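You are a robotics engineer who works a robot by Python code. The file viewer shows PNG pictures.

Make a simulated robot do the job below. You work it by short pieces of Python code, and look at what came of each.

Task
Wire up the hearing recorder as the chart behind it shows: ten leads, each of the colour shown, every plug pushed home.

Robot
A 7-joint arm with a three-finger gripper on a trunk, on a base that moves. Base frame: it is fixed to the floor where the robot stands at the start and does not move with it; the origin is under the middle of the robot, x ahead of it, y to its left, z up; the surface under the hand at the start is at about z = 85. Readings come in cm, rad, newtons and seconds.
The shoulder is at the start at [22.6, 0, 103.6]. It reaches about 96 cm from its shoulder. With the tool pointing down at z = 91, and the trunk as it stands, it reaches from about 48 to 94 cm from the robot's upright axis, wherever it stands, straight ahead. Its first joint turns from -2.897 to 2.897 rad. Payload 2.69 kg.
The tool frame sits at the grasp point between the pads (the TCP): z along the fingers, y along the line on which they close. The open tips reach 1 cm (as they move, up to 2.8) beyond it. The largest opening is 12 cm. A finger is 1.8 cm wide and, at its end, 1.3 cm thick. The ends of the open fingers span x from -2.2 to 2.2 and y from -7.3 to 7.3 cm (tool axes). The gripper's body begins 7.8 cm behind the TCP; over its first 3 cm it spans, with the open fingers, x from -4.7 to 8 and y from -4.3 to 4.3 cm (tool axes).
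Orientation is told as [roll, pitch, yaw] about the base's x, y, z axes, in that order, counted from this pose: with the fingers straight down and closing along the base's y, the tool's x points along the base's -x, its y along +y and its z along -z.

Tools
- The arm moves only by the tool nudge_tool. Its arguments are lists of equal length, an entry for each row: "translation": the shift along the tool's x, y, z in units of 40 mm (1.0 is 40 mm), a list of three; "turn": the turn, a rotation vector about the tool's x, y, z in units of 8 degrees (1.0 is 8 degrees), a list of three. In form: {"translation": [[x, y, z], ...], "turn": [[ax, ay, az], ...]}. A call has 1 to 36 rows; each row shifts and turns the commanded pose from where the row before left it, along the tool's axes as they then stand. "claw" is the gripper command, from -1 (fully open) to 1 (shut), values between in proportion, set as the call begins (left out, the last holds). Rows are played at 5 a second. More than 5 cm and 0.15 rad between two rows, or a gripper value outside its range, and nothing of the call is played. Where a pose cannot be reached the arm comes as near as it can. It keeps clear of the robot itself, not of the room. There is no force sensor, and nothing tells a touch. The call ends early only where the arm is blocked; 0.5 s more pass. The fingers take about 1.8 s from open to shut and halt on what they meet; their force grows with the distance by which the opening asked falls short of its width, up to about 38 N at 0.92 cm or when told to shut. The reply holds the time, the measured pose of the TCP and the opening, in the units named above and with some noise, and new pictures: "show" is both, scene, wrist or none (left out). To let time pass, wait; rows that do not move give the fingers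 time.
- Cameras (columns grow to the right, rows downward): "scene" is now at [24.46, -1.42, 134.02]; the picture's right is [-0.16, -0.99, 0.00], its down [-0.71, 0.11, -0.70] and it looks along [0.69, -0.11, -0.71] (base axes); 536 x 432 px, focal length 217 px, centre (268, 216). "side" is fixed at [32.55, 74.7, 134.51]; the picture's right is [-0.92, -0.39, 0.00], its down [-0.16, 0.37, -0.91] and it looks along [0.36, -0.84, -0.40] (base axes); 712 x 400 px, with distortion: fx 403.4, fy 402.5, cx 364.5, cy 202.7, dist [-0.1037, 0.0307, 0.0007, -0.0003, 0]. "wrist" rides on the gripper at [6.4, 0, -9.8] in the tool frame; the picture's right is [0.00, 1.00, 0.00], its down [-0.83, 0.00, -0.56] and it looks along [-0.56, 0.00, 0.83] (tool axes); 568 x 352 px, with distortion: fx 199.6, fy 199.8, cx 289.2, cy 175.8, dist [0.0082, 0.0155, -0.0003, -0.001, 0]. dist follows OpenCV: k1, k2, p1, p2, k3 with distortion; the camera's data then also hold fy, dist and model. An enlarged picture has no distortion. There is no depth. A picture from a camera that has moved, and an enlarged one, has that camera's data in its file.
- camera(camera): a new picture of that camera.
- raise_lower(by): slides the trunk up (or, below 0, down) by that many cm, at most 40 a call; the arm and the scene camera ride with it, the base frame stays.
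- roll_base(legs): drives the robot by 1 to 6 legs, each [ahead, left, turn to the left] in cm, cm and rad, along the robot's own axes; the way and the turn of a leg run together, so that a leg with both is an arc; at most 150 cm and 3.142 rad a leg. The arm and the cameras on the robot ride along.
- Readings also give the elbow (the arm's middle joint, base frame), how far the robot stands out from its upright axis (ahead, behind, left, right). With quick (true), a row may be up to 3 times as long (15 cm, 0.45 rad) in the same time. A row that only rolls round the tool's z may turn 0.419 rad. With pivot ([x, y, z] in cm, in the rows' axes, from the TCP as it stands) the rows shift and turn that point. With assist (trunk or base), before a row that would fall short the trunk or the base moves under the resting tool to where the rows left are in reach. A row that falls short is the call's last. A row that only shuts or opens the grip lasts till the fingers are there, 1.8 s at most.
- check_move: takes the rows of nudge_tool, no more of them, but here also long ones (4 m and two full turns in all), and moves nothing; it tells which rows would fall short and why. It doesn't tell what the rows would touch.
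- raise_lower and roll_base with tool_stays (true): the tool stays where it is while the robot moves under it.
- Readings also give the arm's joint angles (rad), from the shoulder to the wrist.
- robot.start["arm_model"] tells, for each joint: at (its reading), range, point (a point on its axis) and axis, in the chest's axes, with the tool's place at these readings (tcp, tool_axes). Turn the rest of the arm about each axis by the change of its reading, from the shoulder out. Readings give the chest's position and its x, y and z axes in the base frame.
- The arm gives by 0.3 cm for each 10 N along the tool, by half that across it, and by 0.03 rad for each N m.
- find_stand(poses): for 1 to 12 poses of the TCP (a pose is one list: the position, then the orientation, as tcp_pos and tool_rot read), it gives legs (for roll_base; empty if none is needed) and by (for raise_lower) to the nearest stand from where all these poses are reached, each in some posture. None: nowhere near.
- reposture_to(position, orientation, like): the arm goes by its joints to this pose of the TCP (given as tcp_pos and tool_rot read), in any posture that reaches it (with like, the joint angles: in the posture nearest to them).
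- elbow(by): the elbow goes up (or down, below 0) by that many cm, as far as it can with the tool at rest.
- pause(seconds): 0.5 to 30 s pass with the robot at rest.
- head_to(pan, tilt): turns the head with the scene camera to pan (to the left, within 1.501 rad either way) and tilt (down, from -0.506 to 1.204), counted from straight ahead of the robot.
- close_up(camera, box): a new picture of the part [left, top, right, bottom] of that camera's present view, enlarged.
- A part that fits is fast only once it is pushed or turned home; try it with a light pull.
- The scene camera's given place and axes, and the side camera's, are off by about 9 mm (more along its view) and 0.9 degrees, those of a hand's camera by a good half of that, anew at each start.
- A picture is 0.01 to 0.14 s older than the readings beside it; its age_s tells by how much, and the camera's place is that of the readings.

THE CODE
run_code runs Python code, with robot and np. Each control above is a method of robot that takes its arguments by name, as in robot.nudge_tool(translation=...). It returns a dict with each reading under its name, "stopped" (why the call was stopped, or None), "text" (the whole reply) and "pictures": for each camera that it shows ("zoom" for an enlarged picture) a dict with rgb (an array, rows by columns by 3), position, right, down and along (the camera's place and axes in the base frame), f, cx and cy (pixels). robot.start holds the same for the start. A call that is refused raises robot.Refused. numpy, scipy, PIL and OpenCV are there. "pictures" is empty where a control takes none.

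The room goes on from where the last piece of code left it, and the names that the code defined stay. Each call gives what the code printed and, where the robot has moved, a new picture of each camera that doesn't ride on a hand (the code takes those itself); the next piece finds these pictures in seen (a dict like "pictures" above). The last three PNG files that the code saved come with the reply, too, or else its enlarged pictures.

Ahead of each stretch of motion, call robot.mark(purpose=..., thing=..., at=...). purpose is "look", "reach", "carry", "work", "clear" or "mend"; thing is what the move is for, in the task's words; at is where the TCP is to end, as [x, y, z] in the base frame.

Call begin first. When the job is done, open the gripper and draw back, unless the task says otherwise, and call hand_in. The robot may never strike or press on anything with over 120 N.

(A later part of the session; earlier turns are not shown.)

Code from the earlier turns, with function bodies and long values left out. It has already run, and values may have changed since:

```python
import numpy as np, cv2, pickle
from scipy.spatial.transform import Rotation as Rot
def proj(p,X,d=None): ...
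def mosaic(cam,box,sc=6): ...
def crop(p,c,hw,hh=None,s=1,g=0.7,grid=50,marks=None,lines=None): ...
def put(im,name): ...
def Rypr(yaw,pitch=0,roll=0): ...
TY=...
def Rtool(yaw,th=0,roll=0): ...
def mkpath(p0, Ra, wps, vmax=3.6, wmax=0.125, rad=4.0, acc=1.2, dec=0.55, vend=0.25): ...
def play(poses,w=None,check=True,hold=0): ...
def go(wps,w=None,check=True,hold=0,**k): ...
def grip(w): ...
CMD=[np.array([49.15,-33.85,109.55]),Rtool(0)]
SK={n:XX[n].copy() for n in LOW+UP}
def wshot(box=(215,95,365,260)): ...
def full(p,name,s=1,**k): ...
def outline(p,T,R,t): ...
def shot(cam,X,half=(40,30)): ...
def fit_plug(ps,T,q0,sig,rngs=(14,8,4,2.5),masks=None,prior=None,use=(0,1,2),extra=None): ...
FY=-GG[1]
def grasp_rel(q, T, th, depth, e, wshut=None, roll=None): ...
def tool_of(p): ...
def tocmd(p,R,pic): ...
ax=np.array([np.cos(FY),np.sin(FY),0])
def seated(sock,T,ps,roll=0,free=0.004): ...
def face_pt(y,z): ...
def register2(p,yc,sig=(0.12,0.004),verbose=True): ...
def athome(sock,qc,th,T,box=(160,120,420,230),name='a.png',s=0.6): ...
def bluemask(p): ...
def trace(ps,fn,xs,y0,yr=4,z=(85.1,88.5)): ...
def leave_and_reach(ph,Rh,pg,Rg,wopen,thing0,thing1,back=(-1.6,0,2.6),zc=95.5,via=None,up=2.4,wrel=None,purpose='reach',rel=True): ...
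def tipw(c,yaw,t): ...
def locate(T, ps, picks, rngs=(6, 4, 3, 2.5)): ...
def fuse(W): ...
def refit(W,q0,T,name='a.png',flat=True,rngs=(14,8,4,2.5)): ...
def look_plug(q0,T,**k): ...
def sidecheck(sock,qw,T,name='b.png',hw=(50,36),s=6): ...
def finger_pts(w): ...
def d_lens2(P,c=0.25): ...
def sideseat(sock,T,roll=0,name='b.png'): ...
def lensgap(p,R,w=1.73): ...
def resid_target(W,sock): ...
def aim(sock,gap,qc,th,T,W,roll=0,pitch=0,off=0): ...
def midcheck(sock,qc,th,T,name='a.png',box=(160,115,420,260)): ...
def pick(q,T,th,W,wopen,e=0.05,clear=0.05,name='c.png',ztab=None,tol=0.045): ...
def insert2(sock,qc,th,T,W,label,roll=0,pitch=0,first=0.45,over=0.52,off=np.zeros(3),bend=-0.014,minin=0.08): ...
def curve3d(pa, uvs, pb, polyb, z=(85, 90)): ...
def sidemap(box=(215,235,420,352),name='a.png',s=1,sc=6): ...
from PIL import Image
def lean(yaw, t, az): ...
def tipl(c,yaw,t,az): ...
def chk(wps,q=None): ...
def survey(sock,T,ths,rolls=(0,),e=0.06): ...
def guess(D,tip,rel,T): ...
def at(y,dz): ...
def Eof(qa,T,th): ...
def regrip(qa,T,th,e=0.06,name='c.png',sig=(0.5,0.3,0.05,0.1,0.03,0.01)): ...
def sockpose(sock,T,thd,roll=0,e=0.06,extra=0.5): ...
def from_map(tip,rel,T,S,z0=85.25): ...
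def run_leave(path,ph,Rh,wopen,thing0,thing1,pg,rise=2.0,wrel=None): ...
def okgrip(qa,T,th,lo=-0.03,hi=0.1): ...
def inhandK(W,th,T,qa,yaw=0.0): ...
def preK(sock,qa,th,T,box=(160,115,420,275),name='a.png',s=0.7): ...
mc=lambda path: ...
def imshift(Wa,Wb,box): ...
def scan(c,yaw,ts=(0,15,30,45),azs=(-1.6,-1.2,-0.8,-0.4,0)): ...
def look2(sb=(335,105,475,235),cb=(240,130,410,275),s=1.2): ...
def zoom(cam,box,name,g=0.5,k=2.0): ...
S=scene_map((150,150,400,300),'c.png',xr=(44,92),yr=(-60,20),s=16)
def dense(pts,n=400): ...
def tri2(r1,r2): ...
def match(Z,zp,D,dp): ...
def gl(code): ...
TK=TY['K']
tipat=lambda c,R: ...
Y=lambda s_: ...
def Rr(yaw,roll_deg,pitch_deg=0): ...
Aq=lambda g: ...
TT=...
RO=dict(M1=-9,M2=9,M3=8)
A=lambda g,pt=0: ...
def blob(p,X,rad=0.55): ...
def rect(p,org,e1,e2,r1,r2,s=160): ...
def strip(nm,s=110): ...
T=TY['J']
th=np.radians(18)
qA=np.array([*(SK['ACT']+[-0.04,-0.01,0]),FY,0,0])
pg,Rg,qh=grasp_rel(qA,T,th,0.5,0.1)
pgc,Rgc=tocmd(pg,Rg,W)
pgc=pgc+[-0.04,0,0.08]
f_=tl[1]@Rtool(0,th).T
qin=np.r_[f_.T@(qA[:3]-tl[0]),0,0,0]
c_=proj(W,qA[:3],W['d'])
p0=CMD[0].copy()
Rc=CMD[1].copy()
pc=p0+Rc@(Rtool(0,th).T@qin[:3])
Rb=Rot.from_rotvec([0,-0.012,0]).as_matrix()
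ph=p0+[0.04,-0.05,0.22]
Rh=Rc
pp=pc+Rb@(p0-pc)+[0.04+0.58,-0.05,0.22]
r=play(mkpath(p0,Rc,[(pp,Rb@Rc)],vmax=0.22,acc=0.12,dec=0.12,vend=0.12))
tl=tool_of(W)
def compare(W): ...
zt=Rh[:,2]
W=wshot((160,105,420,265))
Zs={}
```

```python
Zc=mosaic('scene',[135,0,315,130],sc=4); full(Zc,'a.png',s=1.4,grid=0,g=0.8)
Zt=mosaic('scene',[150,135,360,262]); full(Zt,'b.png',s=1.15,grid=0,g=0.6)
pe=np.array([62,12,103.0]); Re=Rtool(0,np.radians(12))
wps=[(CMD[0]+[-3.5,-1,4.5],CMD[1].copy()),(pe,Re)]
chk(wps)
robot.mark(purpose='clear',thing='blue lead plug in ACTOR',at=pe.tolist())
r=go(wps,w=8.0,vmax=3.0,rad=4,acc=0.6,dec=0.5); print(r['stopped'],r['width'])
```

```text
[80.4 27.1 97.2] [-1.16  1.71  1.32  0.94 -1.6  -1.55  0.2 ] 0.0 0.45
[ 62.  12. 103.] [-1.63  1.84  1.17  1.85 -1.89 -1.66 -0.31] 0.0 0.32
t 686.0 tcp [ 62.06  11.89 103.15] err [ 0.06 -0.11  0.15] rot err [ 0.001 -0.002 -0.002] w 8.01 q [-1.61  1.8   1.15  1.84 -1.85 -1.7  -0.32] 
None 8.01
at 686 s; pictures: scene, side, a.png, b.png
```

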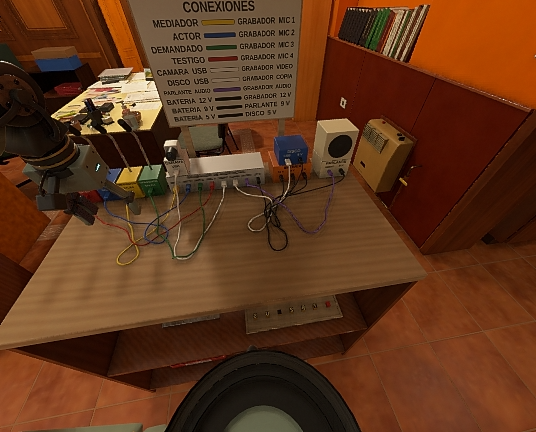

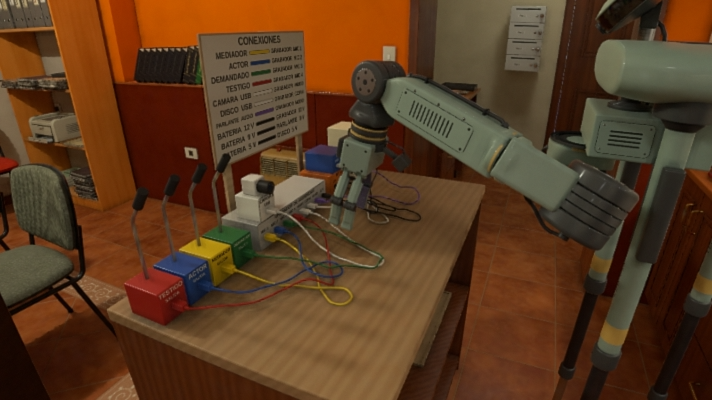

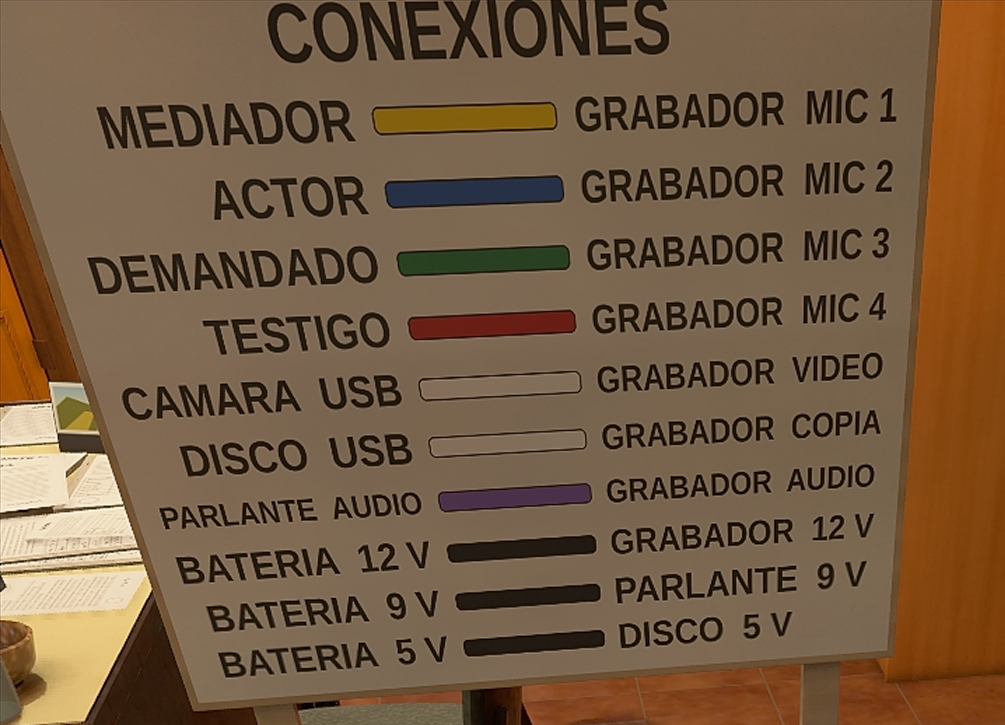

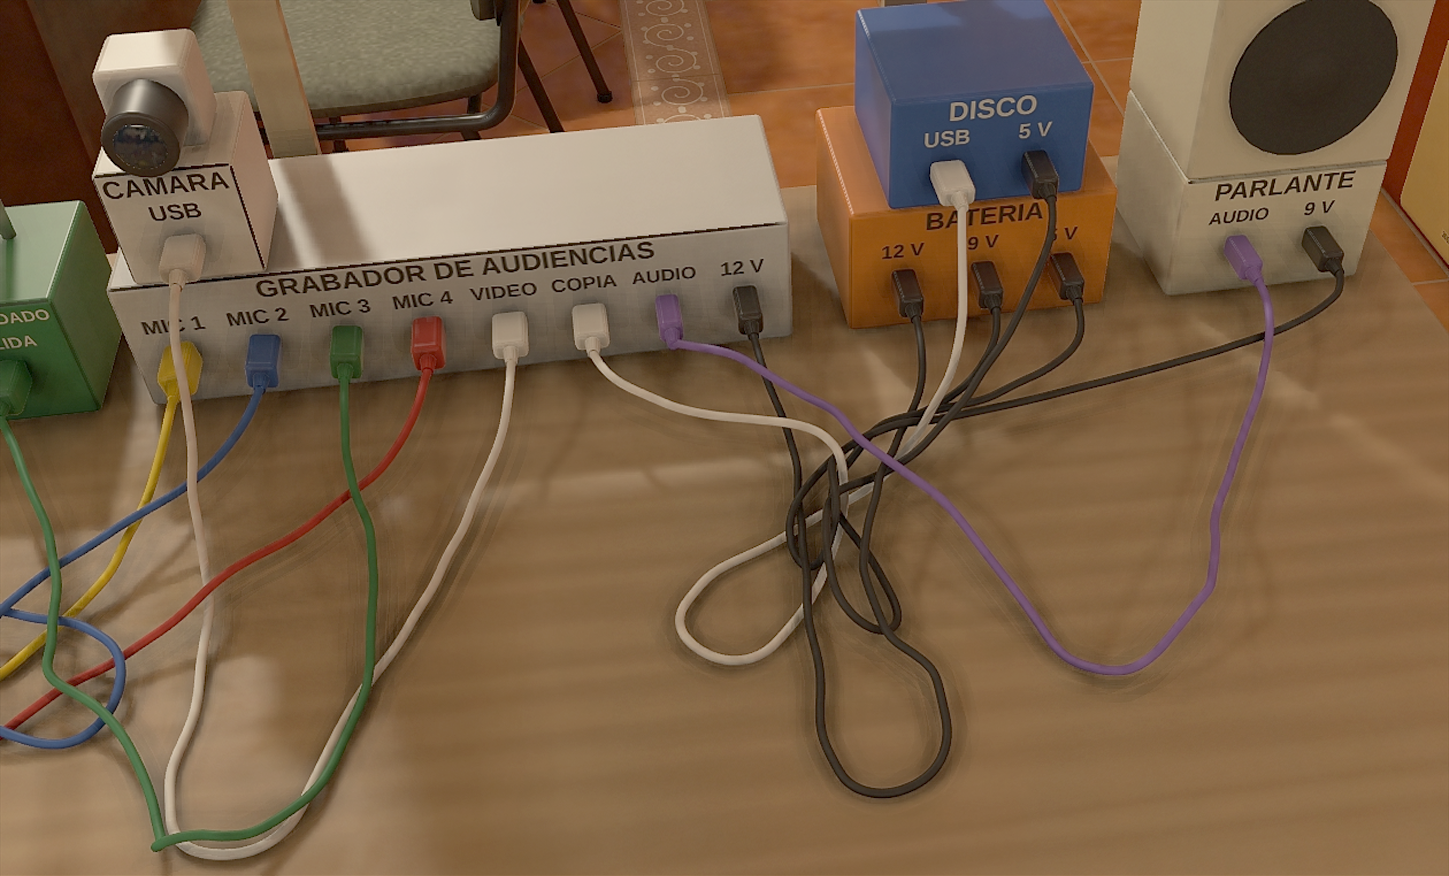

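```python
for nm in ['TES','ACT','MED','DEM']:
    Dd=shot('side',SK[nm]+[-2,0,0],(40,25)); seated(nm,TY['J'],[Dd])
Zz=shot('scene',SK['P9']+[-2,0,0],(25,20)); Zz['d']=S['d'].copy(); q0=np.array([*SK['P9'],FY,0,0])
qq,inf=fit_plug([Zz],TK,q0,(1,0.2,0.005,0.03,0.003,0.05),rngs=(4,2.5),use=(0,2)); print('P9',qq-q0,inf)
Df=sidemap((115,130,400,340),'a.png',s=0.85)
```

```text
TES gap -0.042 [ 0.042 -0.002  0.001 -0.     0.    -0.001] (99, 0.74)
ACT gap -0.023 [ 0.023 -0.004  0.004  0.     0.    -0.015] (92, 0.17)
MED gap -0.017 [ 0.017 -0.005  0.006  0.     0.     0.022] (86, 0.16)
DEM gap -0.046 [ 0.046 -0.003  0.004  0.     0.     0.001] (80, 0.18)
P9 [-0.005  0.01  -0.    -0.001 -0.     0.   ] (35, 0.11)
at 686 s; pictures: a.png
```

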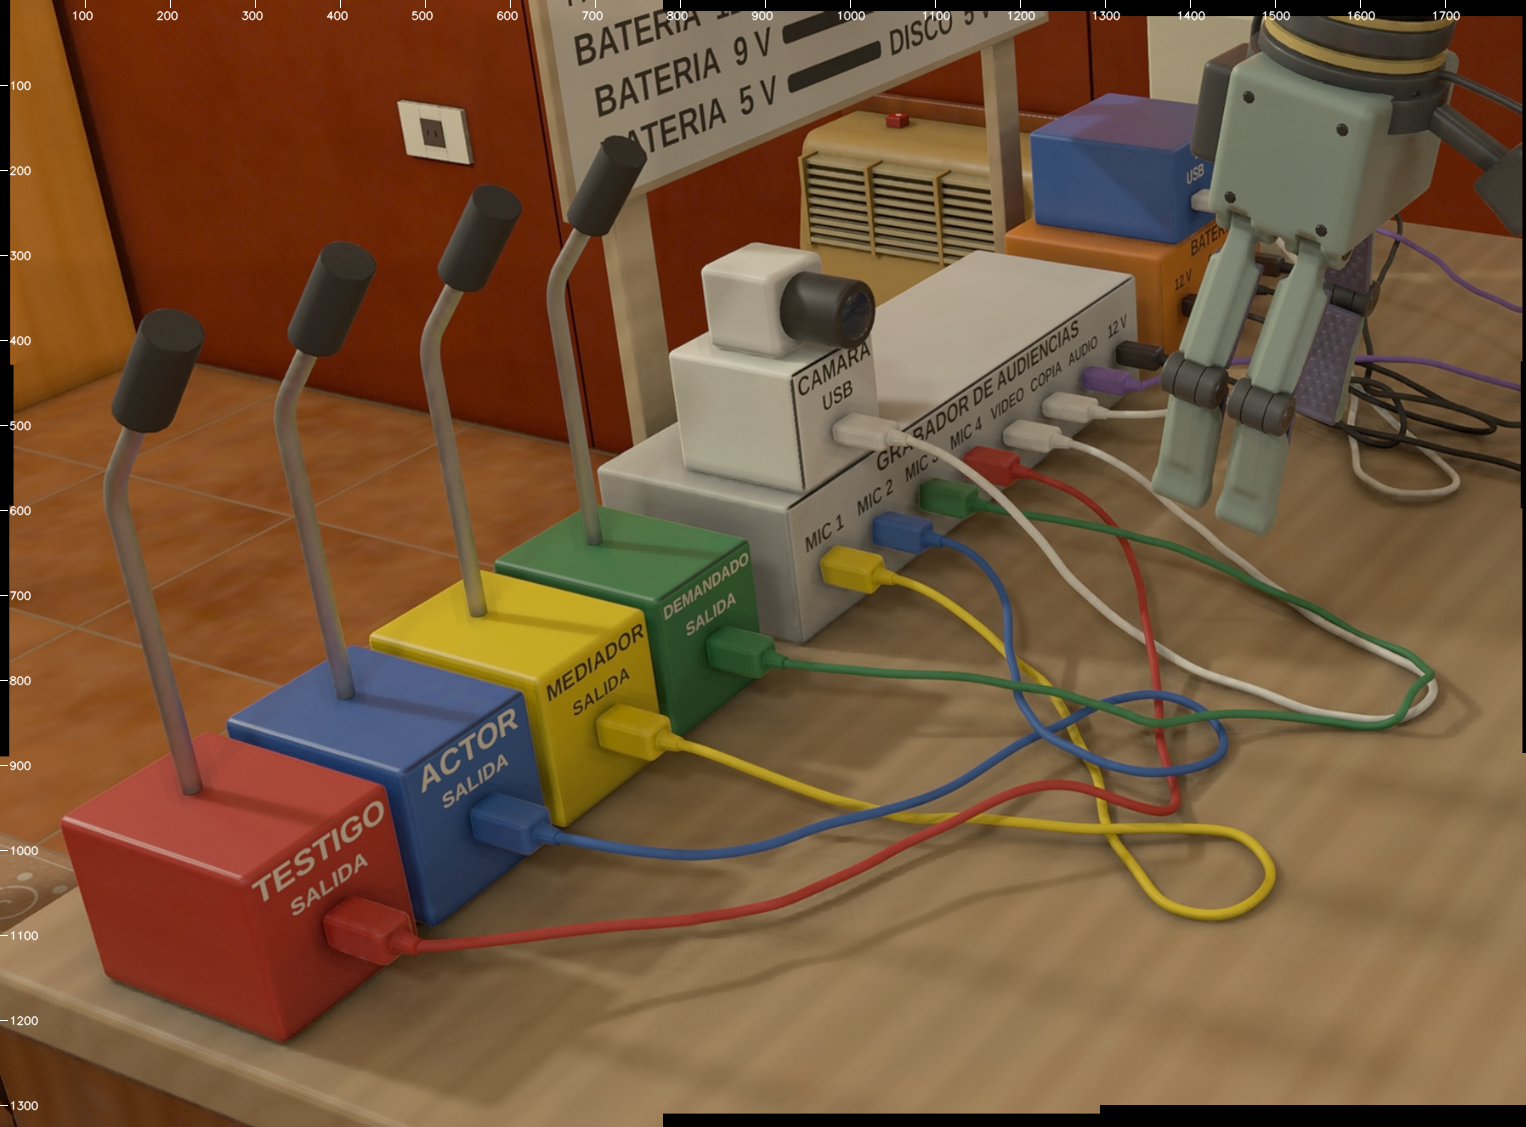

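Request:
hand_in()

```text
Handed in.
```

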